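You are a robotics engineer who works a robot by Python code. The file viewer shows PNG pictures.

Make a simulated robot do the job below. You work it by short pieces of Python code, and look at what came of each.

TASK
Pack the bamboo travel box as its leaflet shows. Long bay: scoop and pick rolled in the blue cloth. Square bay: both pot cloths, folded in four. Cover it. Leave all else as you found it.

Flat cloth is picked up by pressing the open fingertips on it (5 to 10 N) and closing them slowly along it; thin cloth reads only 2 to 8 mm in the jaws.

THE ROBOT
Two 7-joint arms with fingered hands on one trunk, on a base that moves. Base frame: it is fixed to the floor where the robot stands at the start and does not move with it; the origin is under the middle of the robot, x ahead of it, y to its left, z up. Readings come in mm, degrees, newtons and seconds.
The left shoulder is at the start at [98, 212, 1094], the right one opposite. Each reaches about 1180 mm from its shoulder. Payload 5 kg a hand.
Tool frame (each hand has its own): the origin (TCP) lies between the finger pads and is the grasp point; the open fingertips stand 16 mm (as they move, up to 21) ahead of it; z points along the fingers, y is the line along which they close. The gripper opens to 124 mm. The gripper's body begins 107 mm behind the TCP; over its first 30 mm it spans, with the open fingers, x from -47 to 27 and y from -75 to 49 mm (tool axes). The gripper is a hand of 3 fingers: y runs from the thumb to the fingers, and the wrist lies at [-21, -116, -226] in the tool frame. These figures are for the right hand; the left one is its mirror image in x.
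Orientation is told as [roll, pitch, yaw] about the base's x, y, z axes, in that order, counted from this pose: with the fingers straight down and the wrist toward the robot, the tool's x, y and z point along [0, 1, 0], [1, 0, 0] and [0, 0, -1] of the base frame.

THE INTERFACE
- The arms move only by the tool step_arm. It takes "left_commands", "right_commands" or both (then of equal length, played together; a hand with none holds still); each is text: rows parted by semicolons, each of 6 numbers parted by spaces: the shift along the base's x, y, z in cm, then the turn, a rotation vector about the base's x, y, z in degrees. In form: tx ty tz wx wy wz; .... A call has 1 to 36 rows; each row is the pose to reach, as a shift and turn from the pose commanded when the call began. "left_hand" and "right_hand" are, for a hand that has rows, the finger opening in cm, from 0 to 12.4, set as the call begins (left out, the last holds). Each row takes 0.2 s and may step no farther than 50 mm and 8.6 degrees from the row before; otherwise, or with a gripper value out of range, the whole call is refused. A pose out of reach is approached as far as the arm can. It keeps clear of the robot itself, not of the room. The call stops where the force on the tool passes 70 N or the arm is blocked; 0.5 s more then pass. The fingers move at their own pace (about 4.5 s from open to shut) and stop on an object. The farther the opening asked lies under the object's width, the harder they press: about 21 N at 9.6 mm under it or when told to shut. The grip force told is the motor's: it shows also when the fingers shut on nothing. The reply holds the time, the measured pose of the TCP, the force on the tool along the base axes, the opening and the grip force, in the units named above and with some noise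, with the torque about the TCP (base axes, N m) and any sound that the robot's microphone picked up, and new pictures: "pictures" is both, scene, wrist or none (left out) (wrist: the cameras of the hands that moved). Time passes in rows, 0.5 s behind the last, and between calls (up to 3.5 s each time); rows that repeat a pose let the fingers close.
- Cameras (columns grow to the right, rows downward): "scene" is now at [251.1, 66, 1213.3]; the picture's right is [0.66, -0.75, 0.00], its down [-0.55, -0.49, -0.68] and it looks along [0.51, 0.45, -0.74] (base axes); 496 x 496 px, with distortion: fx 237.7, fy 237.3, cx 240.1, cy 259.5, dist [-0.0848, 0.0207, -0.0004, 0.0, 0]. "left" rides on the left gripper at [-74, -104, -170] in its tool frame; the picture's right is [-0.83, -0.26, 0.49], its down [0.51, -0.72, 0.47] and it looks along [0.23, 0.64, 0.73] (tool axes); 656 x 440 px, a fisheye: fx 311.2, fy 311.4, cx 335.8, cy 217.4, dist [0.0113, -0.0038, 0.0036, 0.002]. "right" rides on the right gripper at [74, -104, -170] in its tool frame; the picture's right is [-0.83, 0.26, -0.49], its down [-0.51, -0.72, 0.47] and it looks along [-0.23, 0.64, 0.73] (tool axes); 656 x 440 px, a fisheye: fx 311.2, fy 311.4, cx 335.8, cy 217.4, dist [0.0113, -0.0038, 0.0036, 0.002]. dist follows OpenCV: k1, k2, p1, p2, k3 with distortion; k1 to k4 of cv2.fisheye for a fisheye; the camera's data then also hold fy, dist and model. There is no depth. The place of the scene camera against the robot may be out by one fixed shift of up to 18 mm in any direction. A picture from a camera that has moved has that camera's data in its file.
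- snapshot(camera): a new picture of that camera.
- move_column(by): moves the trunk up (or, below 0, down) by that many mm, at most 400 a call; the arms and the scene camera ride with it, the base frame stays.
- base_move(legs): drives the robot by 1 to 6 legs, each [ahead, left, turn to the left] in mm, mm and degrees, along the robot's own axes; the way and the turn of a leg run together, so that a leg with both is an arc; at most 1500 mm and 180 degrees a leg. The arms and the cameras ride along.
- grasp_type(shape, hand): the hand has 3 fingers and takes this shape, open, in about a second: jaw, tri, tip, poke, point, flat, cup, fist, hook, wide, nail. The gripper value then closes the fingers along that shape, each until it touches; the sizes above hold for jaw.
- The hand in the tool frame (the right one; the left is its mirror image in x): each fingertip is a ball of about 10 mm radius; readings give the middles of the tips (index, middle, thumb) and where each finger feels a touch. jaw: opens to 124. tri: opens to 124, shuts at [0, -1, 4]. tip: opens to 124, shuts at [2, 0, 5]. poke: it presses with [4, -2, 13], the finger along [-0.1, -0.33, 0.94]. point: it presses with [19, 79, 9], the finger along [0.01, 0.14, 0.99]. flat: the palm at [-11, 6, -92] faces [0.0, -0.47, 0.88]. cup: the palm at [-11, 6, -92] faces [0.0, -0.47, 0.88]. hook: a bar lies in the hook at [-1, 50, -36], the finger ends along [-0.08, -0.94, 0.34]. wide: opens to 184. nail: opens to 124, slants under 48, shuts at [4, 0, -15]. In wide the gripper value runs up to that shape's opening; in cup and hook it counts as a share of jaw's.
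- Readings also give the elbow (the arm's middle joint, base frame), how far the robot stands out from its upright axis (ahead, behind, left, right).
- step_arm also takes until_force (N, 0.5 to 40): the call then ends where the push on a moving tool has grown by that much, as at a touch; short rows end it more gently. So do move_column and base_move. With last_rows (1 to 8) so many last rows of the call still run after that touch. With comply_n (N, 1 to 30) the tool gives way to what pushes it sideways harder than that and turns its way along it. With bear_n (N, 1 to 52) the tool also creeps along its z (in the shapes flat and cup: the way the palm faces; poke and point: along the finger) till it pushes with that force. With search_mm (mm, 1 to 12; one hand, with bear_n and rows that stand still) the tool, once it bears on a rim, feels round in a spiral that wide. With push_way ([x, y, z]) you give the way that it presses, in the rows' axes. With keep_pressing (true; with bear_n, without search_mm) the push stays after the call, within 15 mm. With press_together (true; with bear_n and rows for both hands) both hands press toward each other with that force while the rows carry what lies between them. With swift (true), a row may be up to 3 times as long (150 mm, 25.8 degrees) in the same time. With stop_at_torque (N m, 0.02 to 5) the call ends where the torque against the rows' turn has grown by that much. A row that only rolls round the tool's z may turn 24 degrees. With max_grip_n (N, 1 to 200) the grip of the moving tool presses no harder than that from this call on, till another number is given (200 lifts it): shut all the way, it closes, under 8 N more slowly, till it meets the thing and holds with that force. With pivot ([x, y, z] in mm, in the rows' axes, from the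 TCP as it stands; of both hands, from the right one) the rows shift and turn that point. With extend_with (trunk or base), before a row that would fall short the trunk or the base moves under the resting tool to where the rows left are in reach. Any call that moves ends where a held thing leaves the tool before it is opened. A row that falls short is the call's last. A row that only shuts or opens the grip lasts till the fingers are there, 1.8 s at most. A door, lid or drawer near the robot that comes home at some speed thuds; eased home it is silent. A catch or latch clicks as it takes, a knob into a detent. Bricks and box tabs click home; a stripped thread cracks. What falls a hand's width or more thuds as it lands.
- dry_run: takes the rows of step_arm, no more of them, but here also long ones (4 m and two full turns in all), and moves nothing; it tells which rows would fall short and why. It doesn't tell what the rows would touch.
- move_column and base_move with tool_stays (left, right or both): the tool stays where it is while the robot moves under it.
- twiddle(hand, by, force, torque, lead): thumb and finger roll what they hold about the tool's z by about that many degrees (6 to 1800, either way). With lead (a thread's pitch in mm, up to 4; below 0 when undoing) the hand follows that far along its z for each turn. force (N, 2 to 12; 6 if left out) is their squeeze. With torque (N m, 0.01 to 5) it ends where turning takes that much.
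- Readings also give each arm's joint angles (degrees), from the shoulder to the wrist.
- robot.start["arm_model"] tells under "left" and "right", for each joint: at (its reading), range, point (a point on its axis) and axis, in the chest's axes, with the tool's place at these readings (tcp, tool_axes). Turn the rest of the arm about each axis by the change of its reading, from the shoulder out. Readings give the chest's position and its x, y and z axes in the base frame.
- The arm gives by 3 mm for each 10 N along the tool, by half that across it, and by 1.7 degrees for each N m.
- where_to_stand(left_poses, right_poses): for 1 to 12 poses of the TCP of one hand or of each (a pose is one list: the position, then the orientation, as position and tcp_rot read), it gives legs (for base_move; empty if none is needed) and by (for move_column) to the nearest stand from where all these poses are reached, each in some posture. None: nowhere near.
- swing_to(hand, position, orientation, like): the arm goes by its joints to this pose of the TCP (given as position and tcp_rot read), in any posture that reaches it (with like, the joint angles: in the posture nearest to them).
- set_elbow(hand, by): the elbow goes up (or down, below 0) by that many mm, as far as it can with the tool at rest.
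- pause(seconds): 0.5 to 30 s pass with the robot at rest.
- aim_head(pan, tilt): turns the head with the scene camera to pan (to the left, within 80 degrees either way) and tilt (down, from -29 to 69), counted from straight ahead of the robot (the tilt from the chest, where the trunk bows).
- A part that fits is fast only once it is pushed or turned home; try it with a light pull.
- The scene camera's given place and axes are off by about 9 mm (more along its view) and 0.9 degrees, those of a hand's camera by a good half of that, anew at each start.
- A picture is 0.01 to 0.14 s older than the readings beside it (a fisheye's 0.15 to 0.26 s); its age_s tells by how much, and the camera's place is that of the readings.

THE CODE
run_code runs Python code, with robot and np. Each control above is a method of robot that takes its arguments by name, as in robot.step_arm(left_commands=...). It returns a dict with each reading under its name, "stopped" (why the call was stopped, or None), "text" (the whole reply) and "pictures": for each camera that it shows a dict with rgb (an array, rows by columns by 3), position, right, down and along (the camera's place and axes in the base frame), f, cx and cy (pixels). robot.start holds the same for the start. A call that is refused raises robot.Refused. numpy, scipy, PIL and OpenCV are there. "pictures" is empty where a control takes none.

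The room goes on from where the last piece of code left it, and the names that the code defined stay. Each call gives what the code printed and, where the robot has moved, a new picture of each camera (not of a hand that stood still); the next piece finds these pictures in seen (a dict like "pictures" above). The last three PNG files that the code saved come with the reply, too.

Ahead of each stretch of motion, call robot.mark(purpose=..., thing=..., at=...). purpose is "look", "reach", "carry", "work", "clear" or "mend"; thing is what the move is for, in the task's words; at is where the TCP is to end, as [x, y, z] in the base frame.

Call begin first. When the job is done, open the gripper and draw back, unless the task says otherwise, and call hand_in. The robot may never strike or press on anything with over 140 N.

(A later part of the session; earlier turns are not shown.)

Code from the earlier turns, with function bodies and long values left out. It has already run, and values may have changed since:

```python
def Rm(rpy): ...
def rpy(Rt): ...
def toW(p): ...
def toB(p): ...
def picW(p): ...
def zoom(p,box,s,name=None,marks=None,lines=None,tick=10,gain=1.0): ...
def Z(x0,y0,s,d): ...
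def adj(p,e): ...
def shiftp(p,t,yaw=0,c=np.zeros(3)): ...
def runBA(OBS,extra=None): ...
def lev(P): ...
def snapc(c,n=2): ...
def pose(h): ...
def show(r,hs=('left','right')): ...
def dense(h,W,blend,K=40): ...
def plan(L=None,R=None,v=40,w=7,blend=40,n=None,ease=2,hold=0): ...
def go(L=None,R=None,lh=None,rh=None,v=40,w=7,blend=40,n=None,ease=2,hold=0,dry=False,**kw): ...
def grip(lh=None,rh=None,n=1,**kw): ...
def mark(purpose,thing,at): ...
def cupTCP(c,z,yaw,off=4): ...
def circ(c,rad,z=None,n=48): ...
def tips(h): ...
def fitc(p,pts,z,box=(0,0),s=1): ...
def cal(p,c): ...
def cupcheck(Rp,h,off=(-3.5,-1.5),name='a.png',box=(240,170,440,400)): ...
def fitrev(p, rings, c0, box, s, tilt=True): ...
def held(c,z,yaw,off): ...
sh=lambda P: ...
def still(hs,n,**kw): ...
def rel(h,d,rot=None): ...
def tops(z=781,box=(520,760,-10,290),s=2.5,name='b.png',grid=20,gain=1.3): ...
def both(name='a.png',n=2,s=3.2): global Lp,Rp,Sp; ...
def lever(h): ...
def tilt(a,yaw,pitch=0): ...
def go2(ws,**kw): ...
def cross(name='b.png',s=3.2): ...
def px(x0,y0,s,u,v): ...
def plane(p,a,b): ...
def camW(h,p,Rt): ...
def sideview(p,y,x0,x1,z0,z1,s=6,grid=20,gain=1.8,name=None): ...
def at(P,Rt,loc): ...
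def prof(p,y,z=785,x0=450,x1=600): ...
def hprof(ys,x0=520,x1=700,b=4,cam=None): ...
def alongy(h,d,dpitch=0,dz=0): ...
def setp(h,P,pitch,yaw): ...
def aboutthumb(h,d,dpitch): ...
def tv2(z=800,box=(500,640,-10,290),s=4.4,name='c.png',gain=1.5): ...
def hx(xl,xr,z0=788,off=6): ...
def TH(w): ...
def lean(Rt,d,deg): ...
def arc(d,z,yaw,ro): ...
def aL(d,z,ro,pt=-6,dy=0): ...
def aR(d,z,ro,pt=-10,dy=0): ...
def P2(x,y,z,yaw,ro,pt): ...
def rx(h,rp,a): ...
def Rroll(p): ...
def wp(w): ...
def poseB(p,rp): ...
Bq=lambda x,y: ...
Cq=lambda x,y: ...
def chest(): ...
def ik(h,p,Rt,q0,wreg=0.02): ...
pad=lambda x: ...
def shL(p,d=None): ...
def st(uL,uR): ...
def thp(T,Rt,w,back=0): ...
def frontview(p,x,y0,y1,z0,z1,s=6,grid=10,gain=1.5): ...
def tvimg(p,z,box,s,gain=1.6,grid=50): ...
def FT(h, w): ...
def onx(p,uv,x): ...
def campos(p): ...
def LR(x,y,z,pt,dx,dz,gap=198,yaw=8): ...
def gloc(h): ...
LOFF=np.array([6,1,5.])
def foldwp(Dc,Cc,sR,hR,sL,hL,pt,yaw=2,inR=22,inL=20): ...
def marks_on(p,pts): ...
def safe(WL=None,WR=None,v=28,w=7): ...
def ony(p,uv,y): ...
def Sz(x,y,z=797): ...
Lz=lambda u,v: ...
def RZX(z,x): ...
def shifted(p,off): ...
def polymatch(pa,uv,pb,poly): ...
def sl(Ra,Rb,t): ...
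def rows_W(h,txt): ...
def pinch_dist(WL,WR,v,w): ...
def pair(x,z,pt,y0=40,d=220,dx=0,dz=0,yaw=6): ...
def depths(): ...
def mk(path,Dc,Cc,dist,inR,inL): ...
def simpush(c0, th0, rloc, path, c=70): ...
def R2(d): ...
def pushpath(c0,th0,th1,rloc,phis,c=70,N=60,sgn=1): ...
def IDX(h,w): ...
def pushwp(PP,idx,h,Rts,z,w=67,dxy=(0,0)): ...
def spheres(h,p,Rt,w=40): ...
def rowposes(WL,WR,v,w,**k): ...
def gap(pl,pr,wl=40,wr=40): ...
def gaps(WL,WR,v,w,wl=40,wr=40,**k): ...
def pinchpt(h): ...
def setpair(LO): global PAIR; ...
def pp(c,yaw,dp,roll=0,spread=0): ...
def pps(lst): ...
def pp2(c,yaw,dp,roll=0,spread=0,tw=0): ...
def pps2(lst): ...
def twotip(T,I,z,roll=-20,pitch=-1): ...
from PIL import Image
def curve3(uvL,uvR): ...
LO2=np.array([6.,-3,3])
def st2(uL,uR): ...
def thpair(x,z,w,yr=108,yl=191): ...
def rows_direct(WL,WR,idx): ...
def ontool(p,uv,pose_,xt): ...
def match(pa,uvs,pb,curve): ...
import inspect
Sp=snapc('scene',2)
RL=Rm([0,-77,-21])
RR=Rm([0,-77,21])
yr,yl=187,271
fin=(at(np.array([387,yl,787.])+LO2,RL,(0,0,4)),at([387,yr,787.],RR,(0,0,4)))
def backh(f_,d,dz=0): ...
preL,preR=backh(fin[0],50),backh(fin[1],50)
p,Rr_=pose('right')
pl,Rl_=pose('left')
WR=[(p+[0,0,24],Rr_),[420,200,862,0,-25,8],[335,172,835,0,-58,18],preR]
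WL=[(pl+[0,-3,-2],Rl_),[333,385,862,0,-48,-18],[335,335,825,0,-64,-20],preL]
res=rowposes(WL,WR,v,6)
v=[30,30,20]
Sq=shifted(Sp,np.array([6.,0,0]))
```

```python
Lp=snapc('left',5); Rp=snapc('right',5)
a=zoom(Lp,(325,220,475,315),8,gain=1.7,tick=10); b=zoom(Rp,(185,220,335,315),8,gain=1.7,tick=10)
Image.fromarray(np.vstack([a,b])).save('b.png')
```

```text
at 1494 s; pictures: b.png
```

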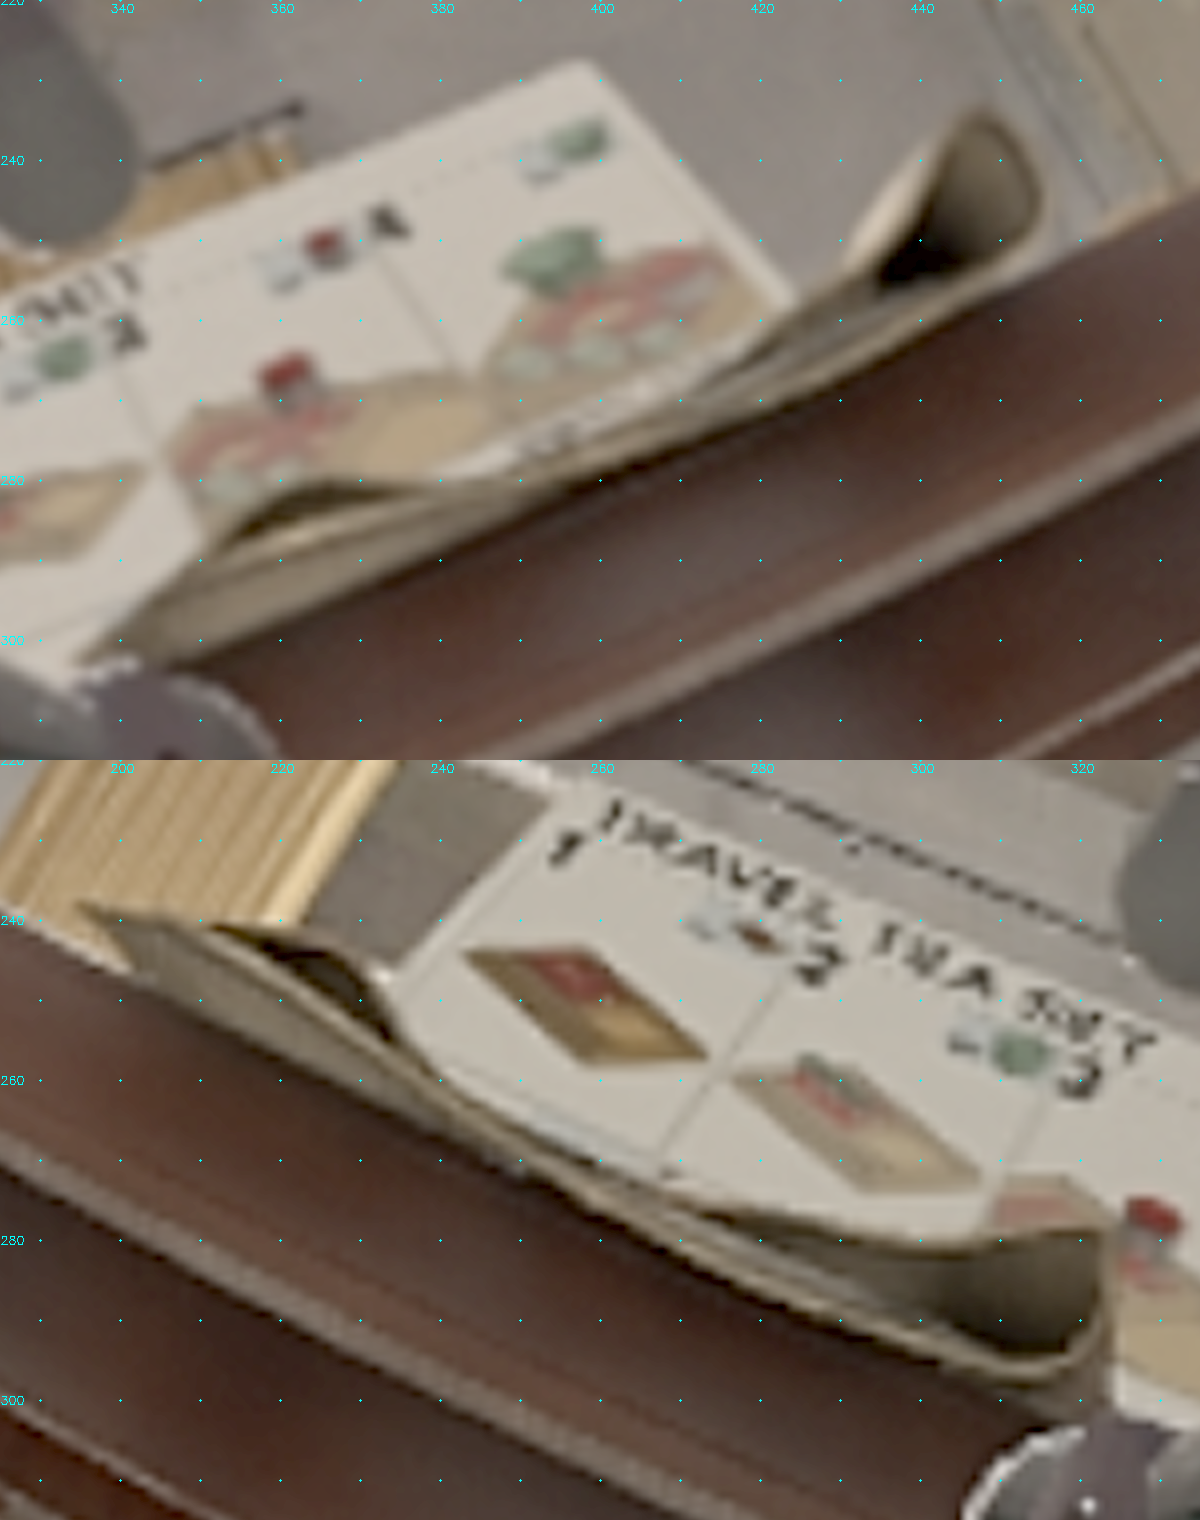

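```python
print(st2((447.5,234),(322.5,278.5)))
print(st2((455,247),(320,294)))
print(st2((352,289),(211,241)))
for uv in [(195,238.3),(211,241),(226,242),(322,279),(323.5,288),(313,296)]: print('R',uv,onx(Rp,uv,375).round(1))
for uv in [(336,302),(352,289),(364,280),(447.5,234),(455,247)]: print('L',uv,onx(shifted(Lp,LO2),uv,375).round(1))
```

```text
(array([378. , 179.5, 794.1]), array([0.4, 0.4]))
(array([384.6, 176.6, 782.4]), array([0.1, 0.1]))
(array([367.1, 276. , 781.2]), array([0.5, 0.5]))
R (195, 238.3) [375.  294.4 778.4]
R (211, 241) [375.  279.6 782.7]
R (226, 242) [375.  266.9 787.7]
R (322, 279) [375.  179.6 792.2]
R (323.5, 288) [375.  175.6 785.7]
R (313, 296) [375.  180.7 776.2]
L (336, 302) [375.  291.3 778.8]
L (352, 289) [375.  275.5 783.7]
L (364, 280) [375.  263.7 786.7]
L (447.5, 234) [375.  180.8 793.6]
L (455, 247) [375.  180.9 780.2]
at 1494 s; pictures: none, as the robot has not moved
```

```python
yr,yl=190,269
fin=(at(np.array([387,yl,787.])+LO2,RL,(0,0,4)),at([387,yr,787.],RR,(0,0,4)))
print(gap(fin[0],fin[1],44,44),gap(fin[0],fin[1],0,0))
if safe([fin[0]],[fin[1]],12,6):
    r=go([fin[0]],[fin[1]],v=12,w=6)
print(tips('left').round(),tips('right').round())
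both('a.png',2)
```

```text
(27, 0, 0) (27, 0, 0)
L p [389.9 267.5 790.3] rpy [  0.  -77.  -21.1] F [1.5 0.5 1.7] T [ 12.  22. -30.] w 42.4 g 0.1 elb [ 47. 710. 991.]
R p [383.6 189.1 787.1] rpy [ -0.4 -77.   21.3] F [ 2.3 -0.9 -1.7] T [  6. -32.  38.] w 43.2 g 0.1 elb [ 143. -219. 1050.]
t 1496.1 stopped: None ["left joints allow a turn about the tool's z of: [90.0, -70.0]", "right joints allow a turn about the tool's z of: [60.0, -260.0]"]
[[398. 254. 821.]
 [407. 278. 820.]
 [386. 269. 757.]] [[391. 202. 817.]
 [400. 179. 817.]
 [380. 188. 755.]]
at 1496 s; pictures: scene, right, left, a.png
```

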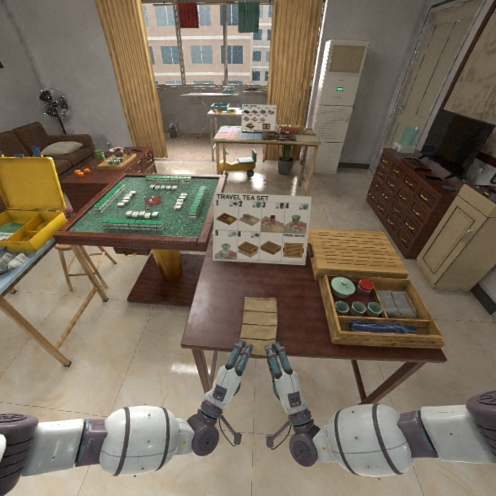

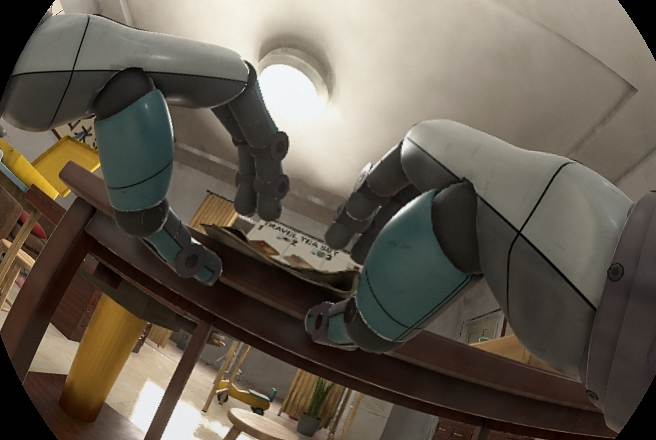

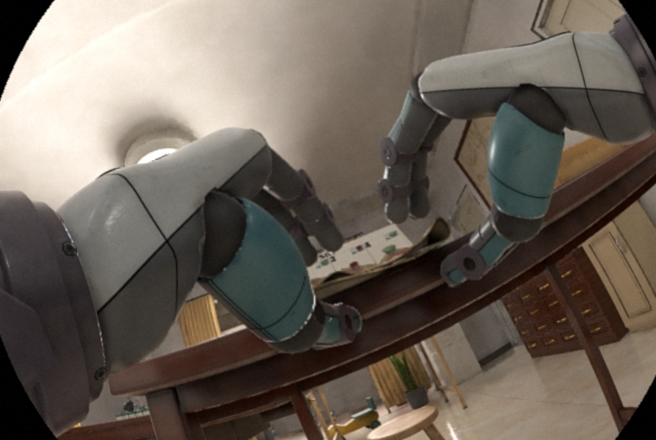

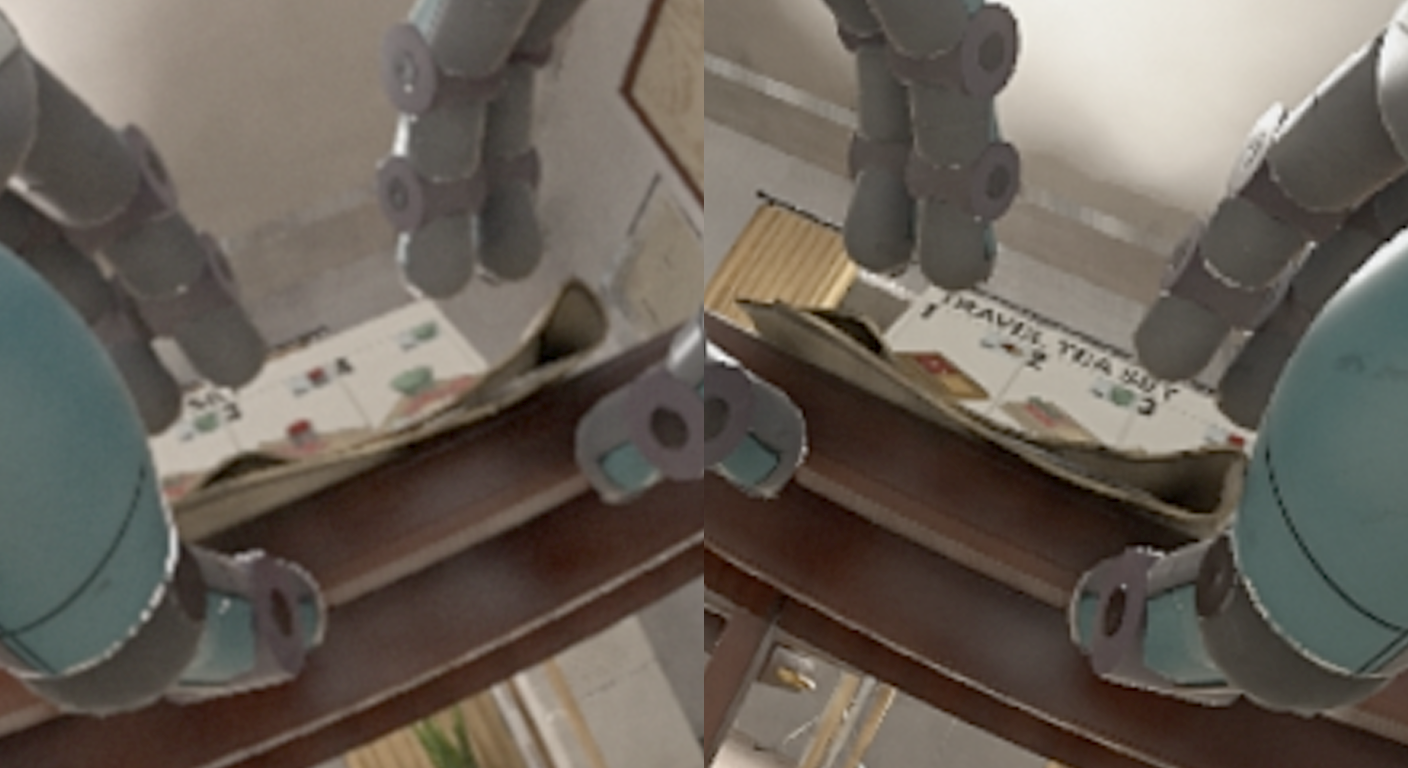

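```python
r=grip(0,0,n=1)
print(tips('left').round(),tips('right').round())
c0,yw0=setpair(LO2)
both('a.png',2)
Sq=shifted(Sp,np.array([6.,0,0]))
Image.fromarray(tvimg(Sq,783,(340,660,130,330),3,gain=1.3)).save('b.png')
```

```text
L p [389.5 267.4 791.2] rpy [ -0.  -77.1 -21. ] F [ 1.4 -0.4  4.5] T [ 11.  15. -33.] w 0.0 g 16.0 elb [ 47. 710. 991.]
R p [383.1 189.2 787.6] rpy [ -0.7 -77.1  21.6] F [ 2.3 -0.6  1.6] T [ -0. -35.  41.] w 0.0 g 16.2 elb [ 143. -219. 1051.]
t 1498.5 stopped: None ["left joints allow a turn about the tool's z of: [90.0, -70.0]", "right joints allow a turn about the tool's z of: [60.0, -260.0]"]
[[393. 256. 796.]
 [402. 279. 797.]
 [391. 267. 778.]] [[387. 199. 793.]
 [396. 177. 795.]
 [386. 190. 776.]]
centre [388.5 229.6 784.3] yaw 0.2 roll -0.5 d 81.0
at 1499 s; pictures: scene, right, left, a.png, b.png
```

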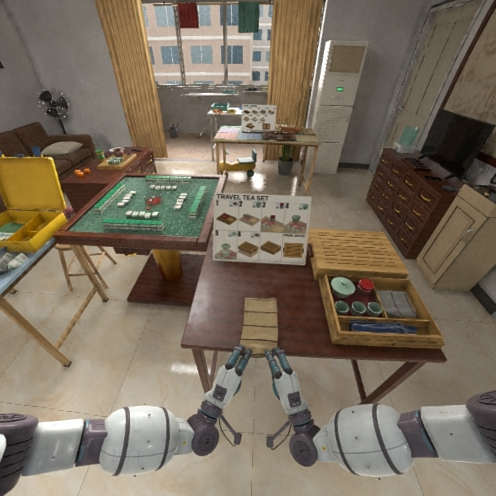

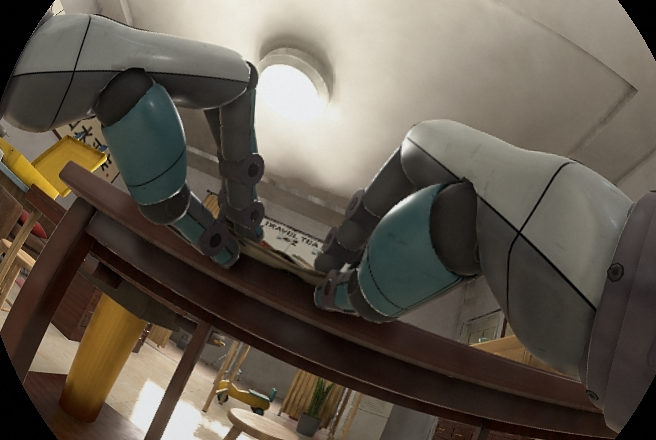

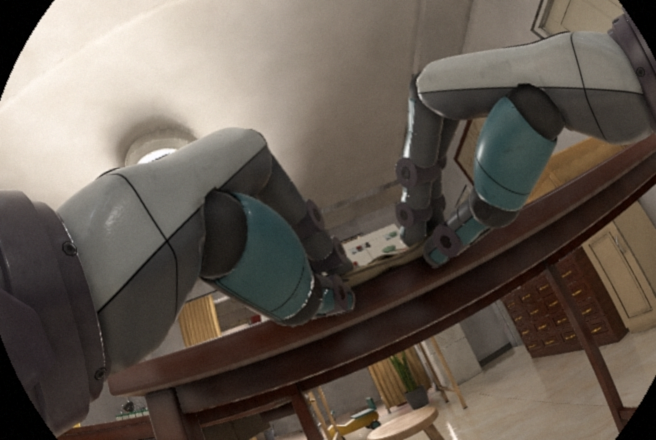

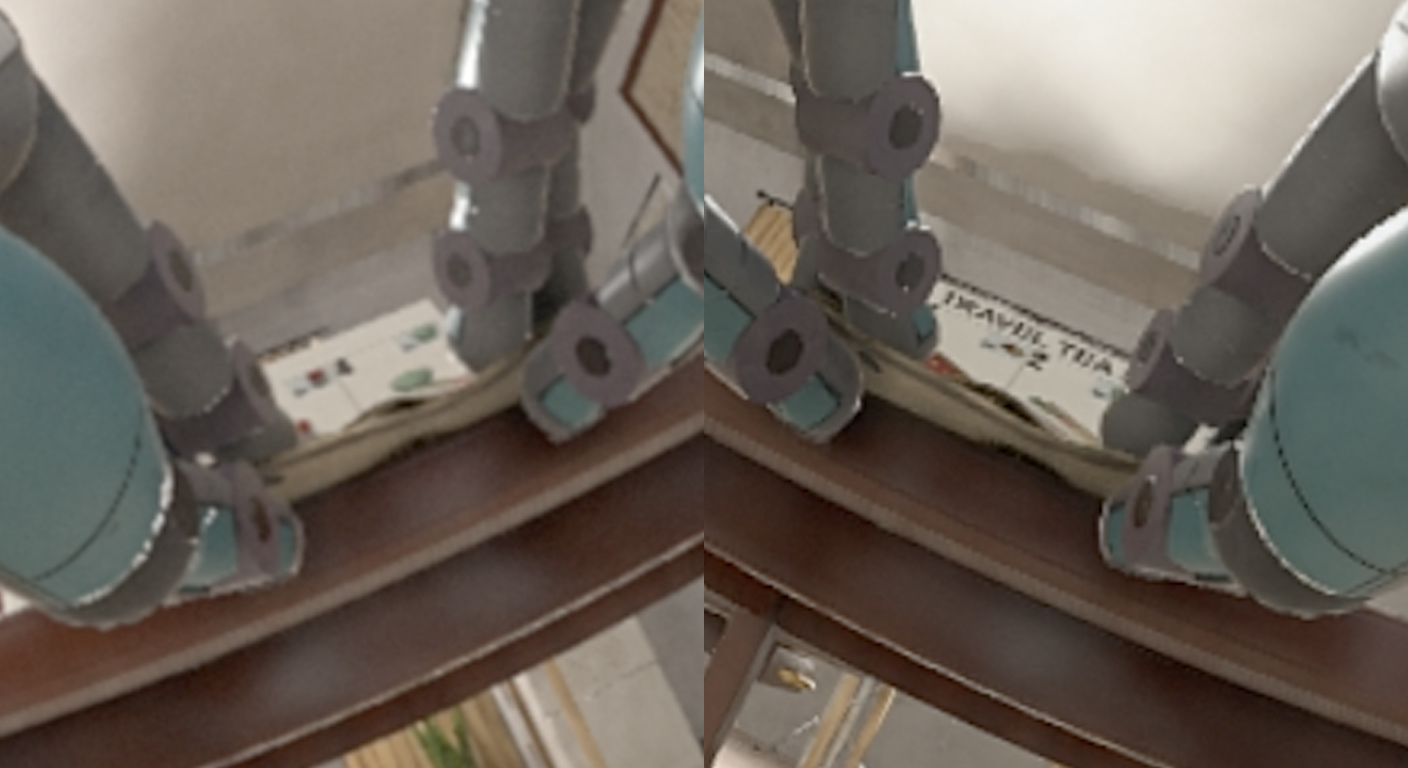

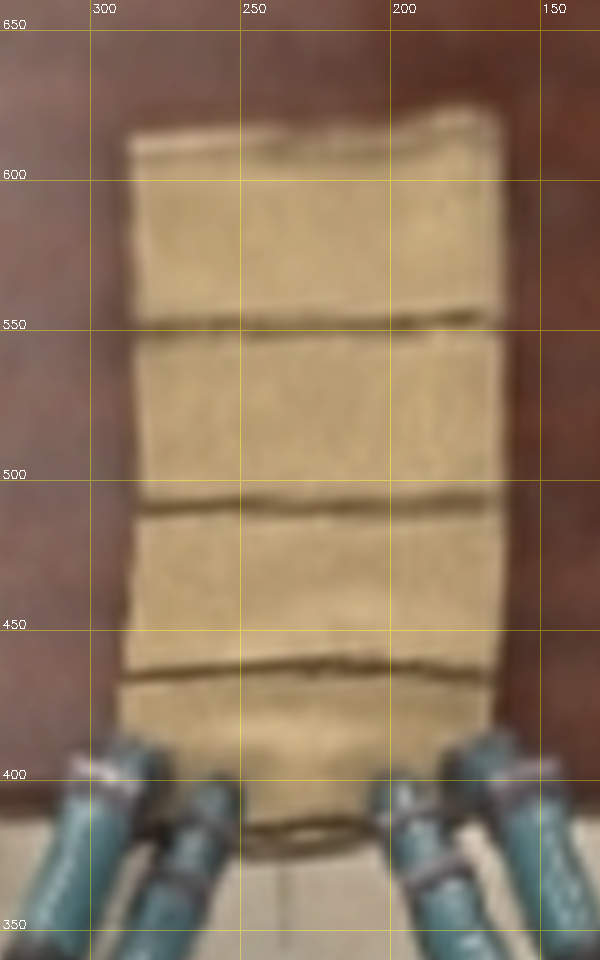

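```python
yc=229
path=[((391,yc,812),0,9),((422,yc,856),0,36),((468,yc-0.5,878),0,62),((515,yc-1,879),0,84),((556,yc-1.5,864),0,101)]
WL,WR=pps(path)
print(gaps(WL,WR,16,6,0,0))
if safe(WL,WR,16,6):
    mark('work','beige pot cloth',pp((598,227,817),0,118)[1][0])
    r=go(WL,WR,v=16,w=6,blend=15)
both('a.png',2)
Sq=shifted(Sp,np.array([6.,0,0]))
Image.fromarray(tvimg(Sq,783,(340,660,130,330),3,gain=1.3)).save('b.png')
```

```text
[(26, 0, 0), (26, 0, 0), (26, 0, 0), (26, 0, 0), (26, 0, 0), (26, 0, 0), (26, 0, 0), (26, 0, 0), (26, 0, 0), (26, 0, 0), (26, 0, 0), (26, 0, 0), (26, 0, 0), (26, 0, 0), (26, 0, 0), (26, 0, 0), (26, 0, 0), (26, 0, 0), (26, 0, 0), (26, 0, 0)]
L p [568. 265. 871.] rpy [-22.7  23.2  -5.6] F [ 1.3 -1.9 -0.4] T [-6. 18. -4.] w 0.0 g 6.9 elb [ 274.  703. 1204.]
R p [560.3 187.6 869.7] rpy [22.6 22.9  4.6] F [1.2 3.6 0. ] T [-31.  17.   4.] w 0.0 g 16.0 elb [ 307. -209. 1342.]
t 1503.0 stopped: None ["left joints allow a turn about the tool's z of: [130.0, -140.0]", "right joints allow a turn about the tool's z of: [150.0, -140.0]"]
at 1503 s; pictures: scene, right, left, a.png, b.png
```

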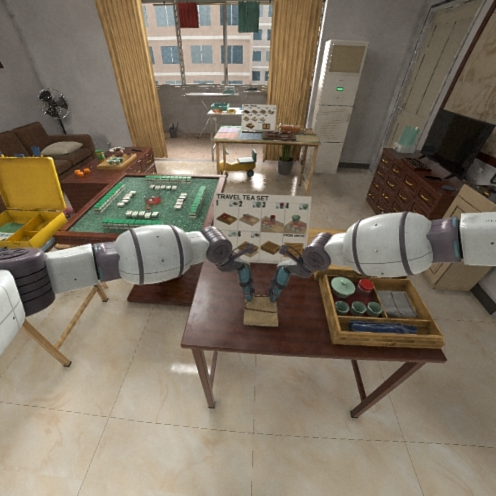

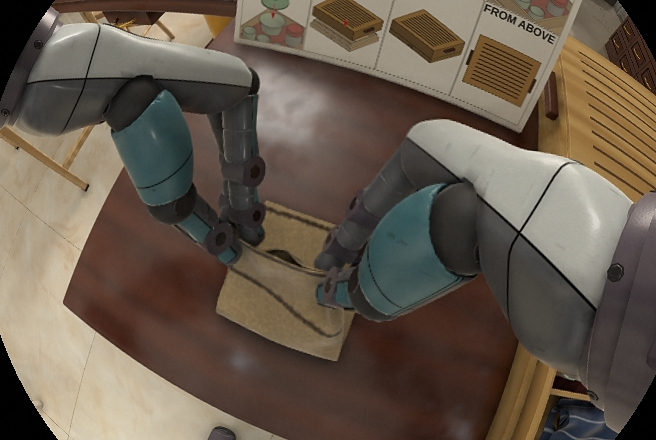

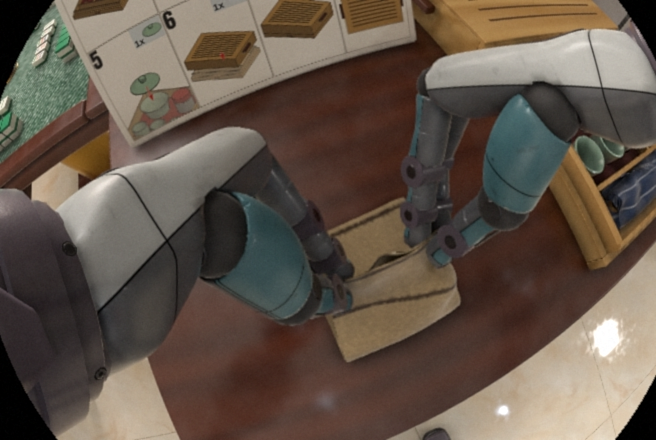

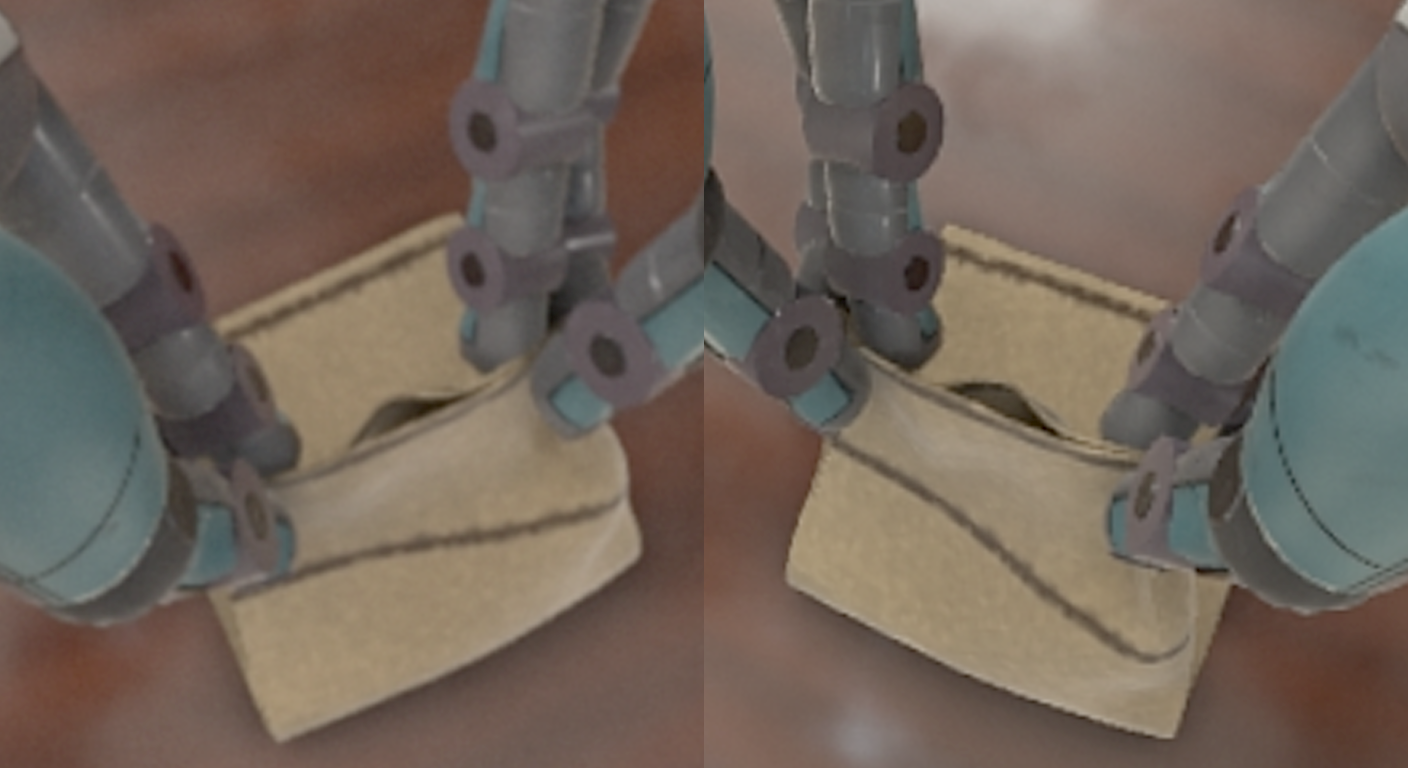

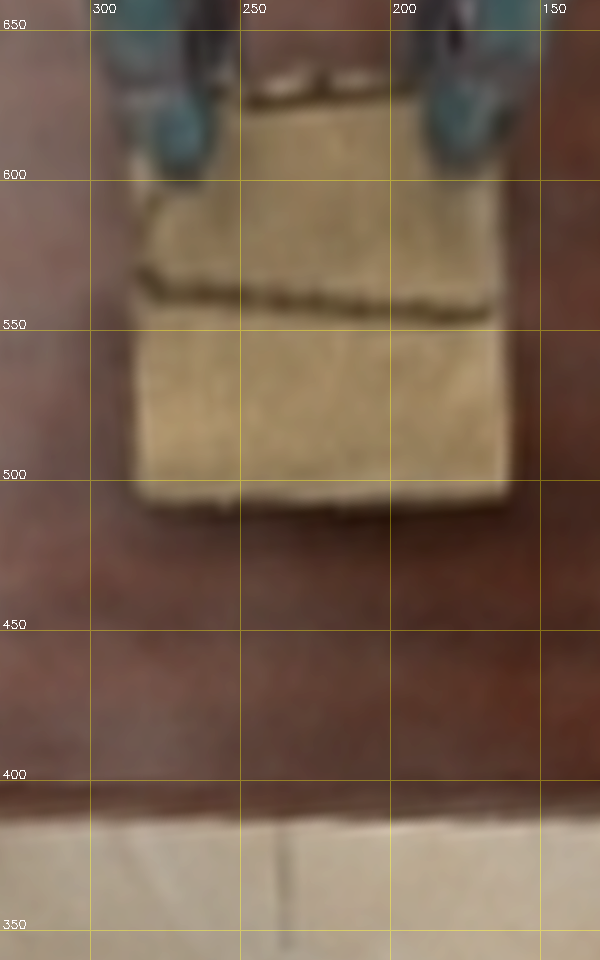

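```python
Image.fromarray(np.hstack([tvimg(shifted(Lp,LOFF),784,(460,660,130,330),3,gain=1.3),tvimg(Rp,784,(460,660,130,330),3,gain=1.3)])).save('b.png')
print(pinchpt('left')-LOFF,pinchpt('right'))
```

```text
[554.3 265.  863.6] [556.4 187.6 864.9]
at 1503 s; pictures: b.png
```

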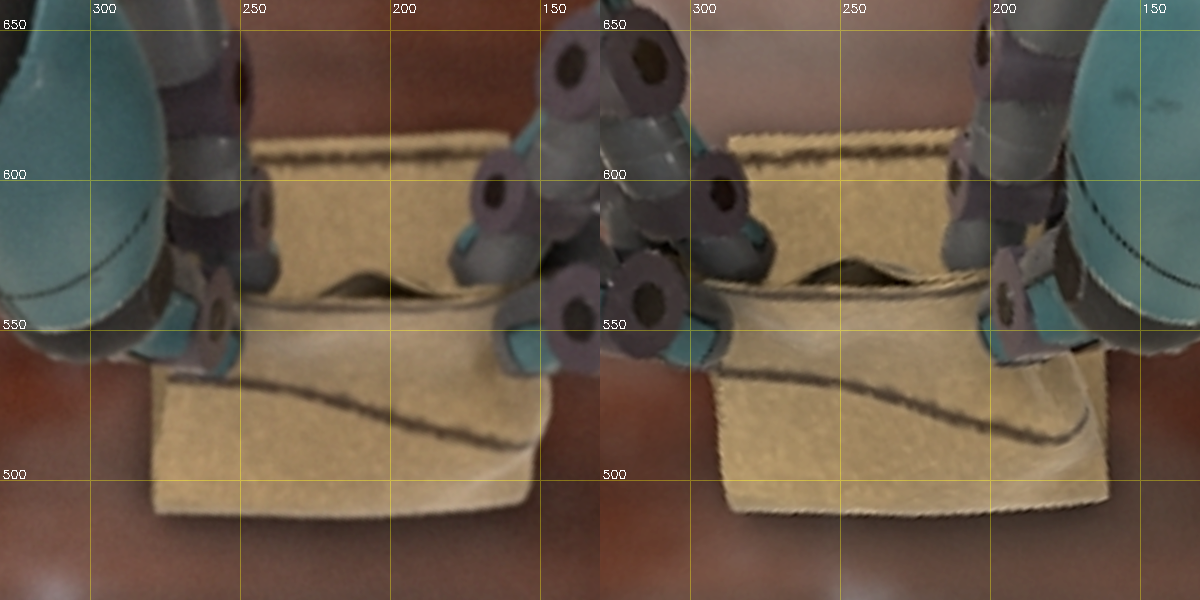

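```python
WL,WR=pps([((583,225.5,840),0,112),((598,224.5,818),0,118)])
if safe(WL,WR,10,5):
    r=go(WL,WR,v=10,w=5,blend=15)
both('a.png',2)
print(tips('left').round(),tips('right').round())
Image.fromarray(np.hstack([tvimg(shifted(Lp,LOFF),790,(460,660,130,330),3,gain=1.3),tvimg(Rp,790,(460,660,130,330),3,gain=1.3)])).save('b.png')
```

```text
L p [609.5 261.5 822.8] rpy [-25.1  39.8  -6.8] F [ 1.5 -2.2 -0.7] T [-11.  23.  -5.] w 0.0 g 16.5 elb [ 307.  608. 1176.]
R p [603.2 183.5 821.1] rpy [23.6 40.   5.2] F [ 1.3  4.2 -0.3] T [-31.  21.  17.] w 0.0 g 16.1 elb [ 331. -136. 1265.]
t 1505.7 stopped: None ["left joints allow a turn about the tool's z of: [70.0, -70.0]", "right joints allow a turn about the tool's z of: [80.0, -70.0]"]
[[611. 249. 821.]
 [606. 274. 814.]
 [597. 260. 828.]] [[608. 194. 816.]
 [601. 171. 809.]
 [594. 184. 825.]]
at 1506 s; pictures: scene, right, left, a.png, b.png
```

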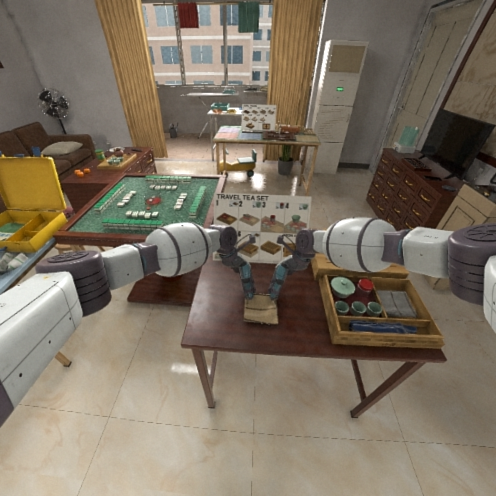

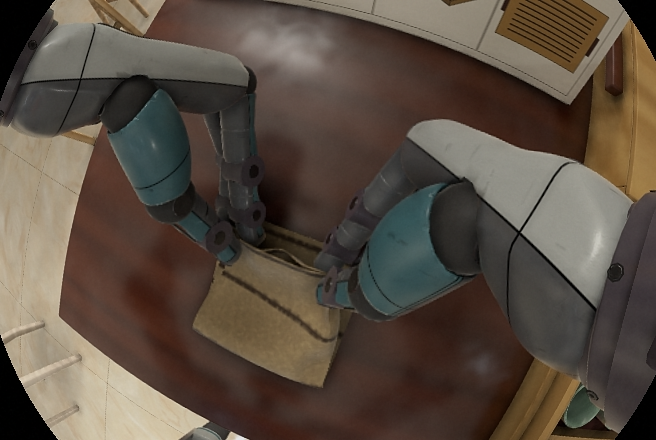

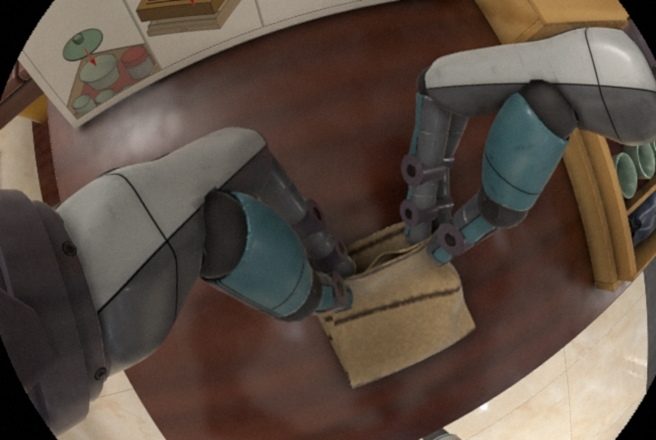

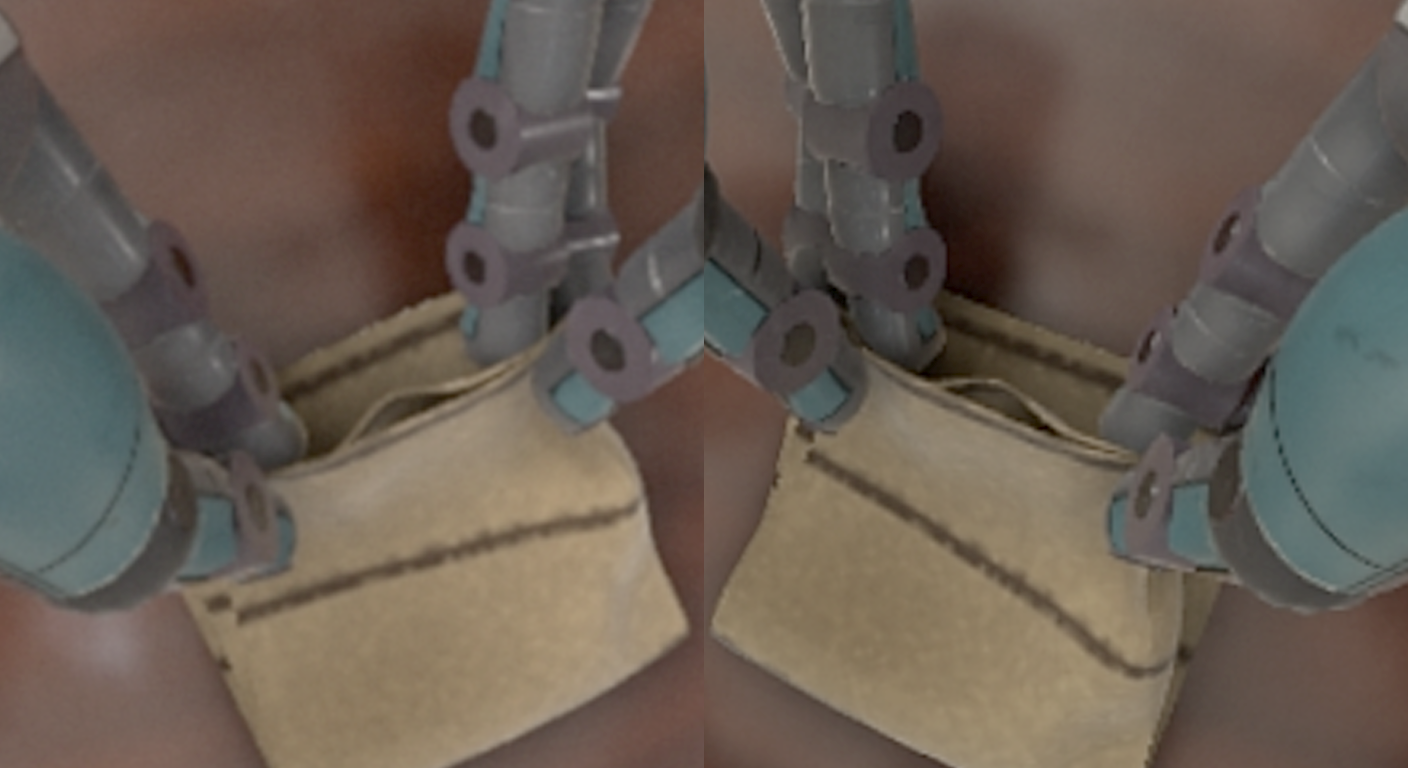

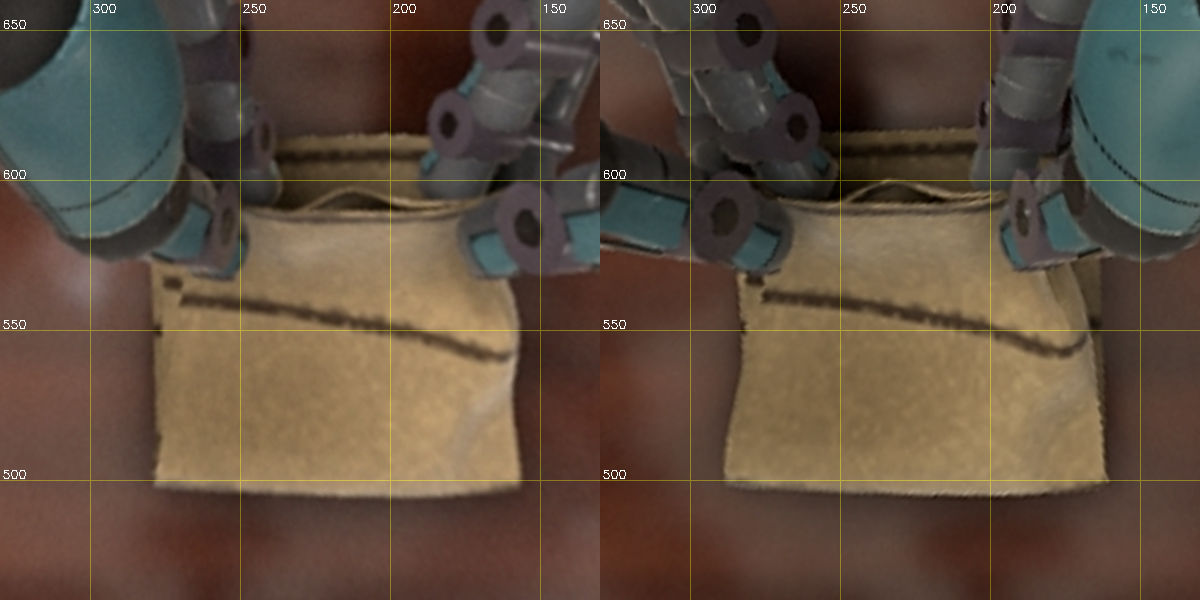

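```python
pl,Rl_=pose('left'); pr,Rr_=pose('right')
mark('clear','beige pot cloth',[600,170,885])
r=go([(pl+[0,0,3],Rl_)],[(pr+[0,0,3],Rr_)],lh=20,rh=20,n=3,hold=1)
WL=[(pl+[34,0,15],Rl_),(pl+[36,22,65],Rl_),[560,380,915,-12,12,-10]]
WR=[(pr+[34,0,15],Rr_),(pr+[36,-8,65],Rr_),[615,165,900,14,24,22]]
v=[10,22,30]
print(gaps(WL,WR,v,6,20,20))
if safe(WL,WR,v,6):
    r=go(WL,WR,v=v,w=6,blend=15)
both('a.png',3)
Sq=shifted(Sp,np.array([6.,0,0]))
Image.fromarray(np.hstack([tvimg(Sq,788,(460,660,130,330),3,gain=1.3),tvimg(Rp,788,(460,660,130,330),3,gain=1.3)])).save('b.png')
```

```text
L p [609.6 262.9 825.1] rpy [-25.   39.7  -6.8] F [ 1.2 -0.2 -0.9] T [-9. 21. -6.] w 21.1 g 0.2 elb [ 307.  610. 1177.]
R p [603.5 182.7 822.7] rpy [23.6 40.   5.2] F [1.3 2.  0. ] T [-29.  21.  16.] w 19.9 g 0.0 elb [ 331. -138. 1266.]
t 1507.6 stopped: None ["left joints allow a turn about the tool's z of: [70.0, -70.0]", "right joints allow a turn about the tool's z of: [80.0, -70.0]"]
[(28, 0, 0), (28, 0, 0), (27, 0, 0), (28, 0, 0), (31, 0, 0), (41, 0, 0), (56, 0, 0), (64, 0, 0), (74, 0, 0), (89, 0, 0), (107, 0, 0), (126, 0, 0), (142, 0, 0), (147, 0, 0)]
L p [560.5 379.5 914.5] rpy [-12.  12. -10.] F [ 1.1 -0.4 -0.2] T [ 3. 20. -4.] w 21.1 g 0.2 elb [ 224.  788. 1247.]
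R p [615.1 165.3 900.5] rpy [14.  24.2 22.3] F [0.8 1.6 0.1] T [-27.  14.   6.] w 19.9 g 0.0 elb [ 327. -174. 1337.]
t 1510.9 stopped: None ["left joints allow a turn about the tool's z of: [190.0, -140.0]", "right joints allow a turn about the tool's z of: [130.0, -90.0]"]
at 1511 s; pictures: scene, right, left, a.png, b.png
```

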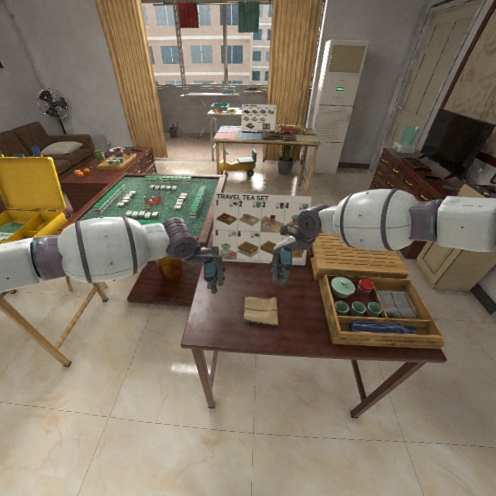

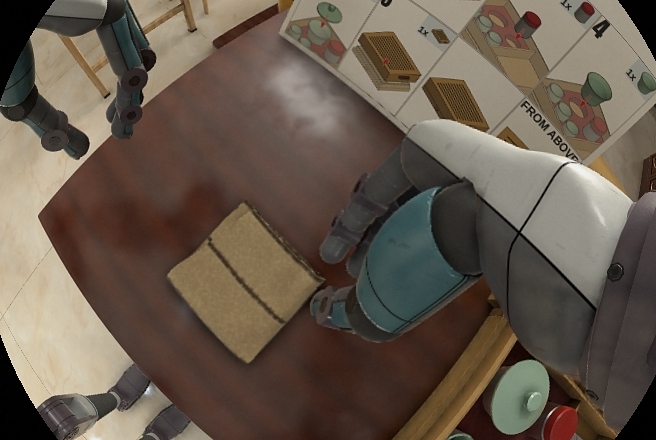

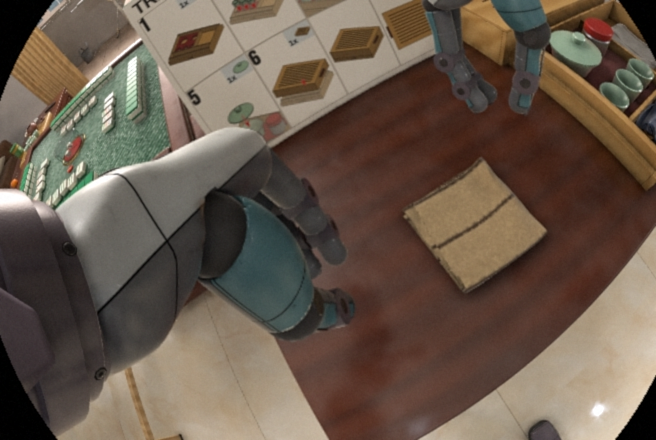

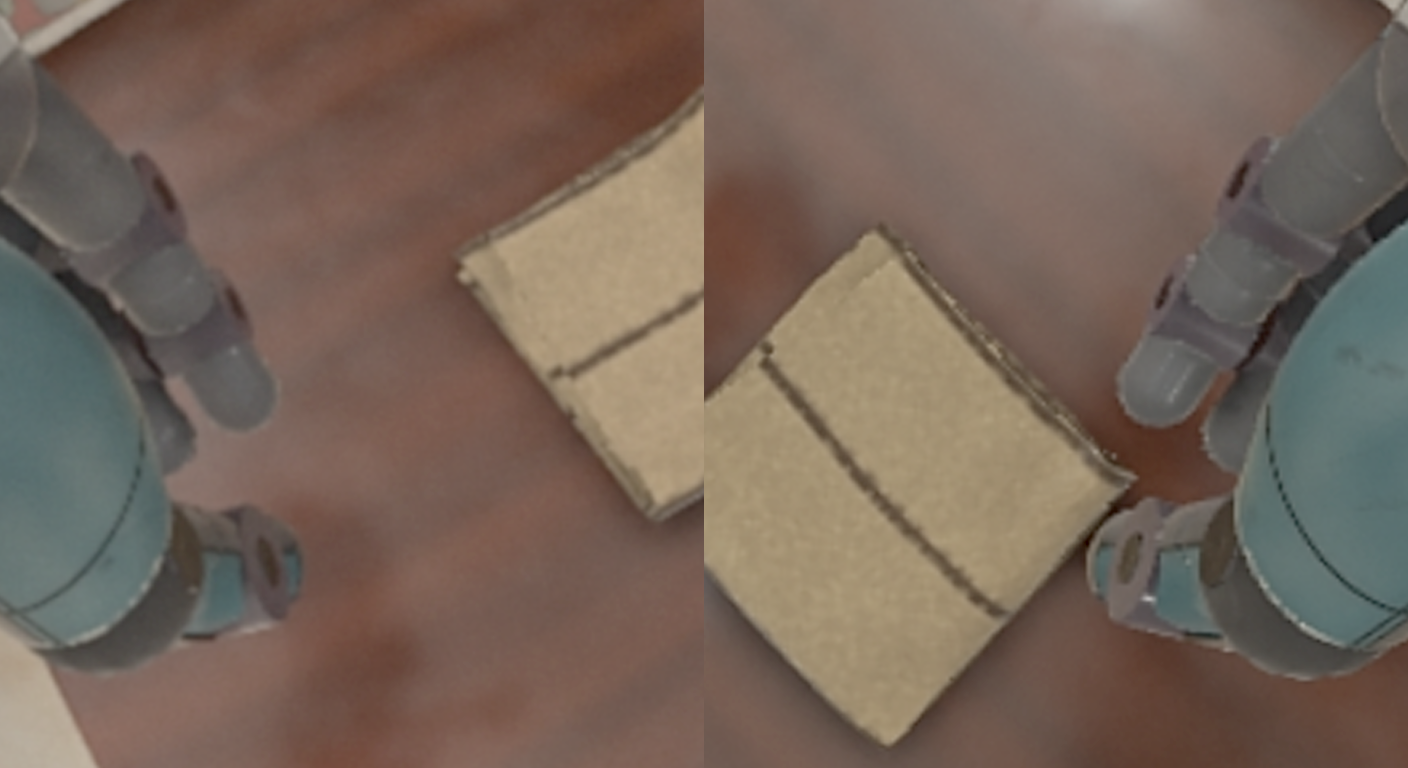

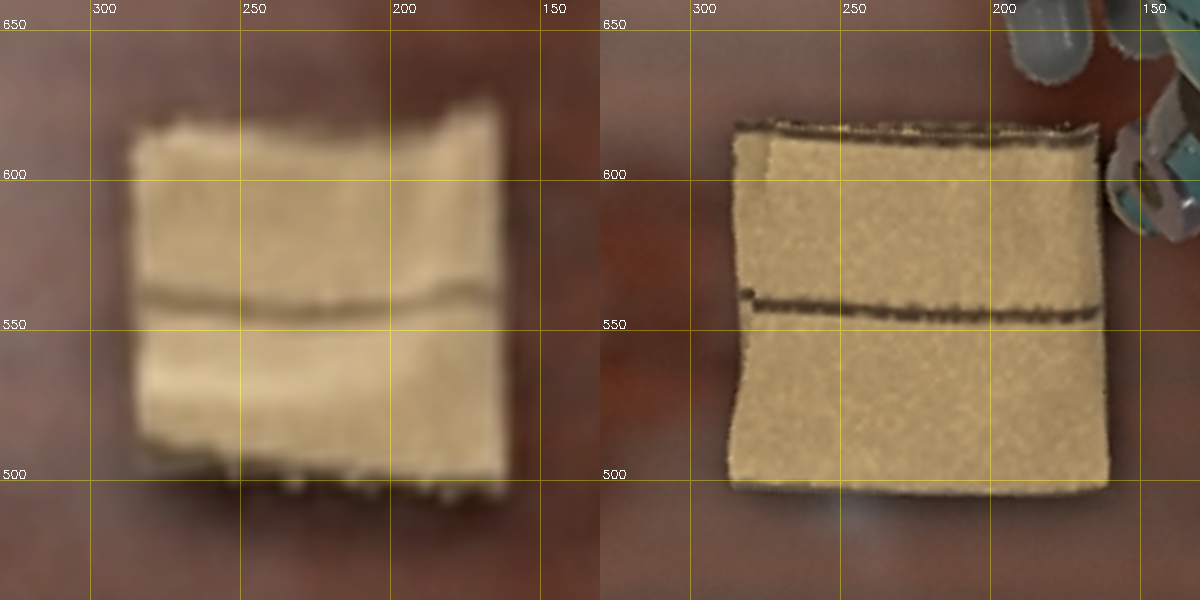

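```python
WR=[[565,205,872,5,8,80],[544,224,826,0,-1.2,120]]
WL=[[430,430,905,-5,-15,-14],[330,425,875,0,-42,-16]]
print(gaps(WL,WR,25,6,20,68))
if safe(WL,WR,25,6):
    mark('reach','beige pot cloth',[544,224,798])
    r=go(WL,WR,lh=50,rh=68,v=25,w=6,blend=30)
    print(tips('right').round())
    Rp=snapc('right',2)
    Image.fromarray(tvimg(Rp,790,(460,660,130,330),3,gain=1.3)).save('b.png')
```

```text
[(149, 0, 0), (157, 0, 0), (168, 7, 7), (166, 7, 7), (165, 7, 7), (164, 8, 7), (163, 8, 7), (163, 8, 7), (164, 8, 7), (165, 8, 7), (166, 8, 7), (167, 8, 7), (170, 8, 7), (173, 8, 7), (176, 9, 7), (180, 9, 7), (184, 9, 7), (189, 9, 7), (194, 9, 7), (195, 9, 7)]
L p [329.2 424.9 875.6] rpy [ -0.1 -42.2 -16.1] F [1.1 0.2 1. ] T [  5.  25. -16.] w 48.6 g 0.1 elb [ -16.  886. 1167.]
R p [544.  224.  826.4] rpy [ -0.2  -1.4 119.6] F [ 0.7  0.4 -0.4] T [-4. 14. 10.] w 65.2 g 0.1 elb [ 311. -144. 1210.]
t 1515.6 stopped: None ["left joints allow a turn about the tool's z of: [100.0, -140.0]", "right joints allow a turn about the tool's z of: [50.0, -100.0]"]
[[515. 258. 822.]
 [536. 269. 822.]
 [565. 186. 821.]]
at 1516 s; pictures: scene, right, left, b.png
```

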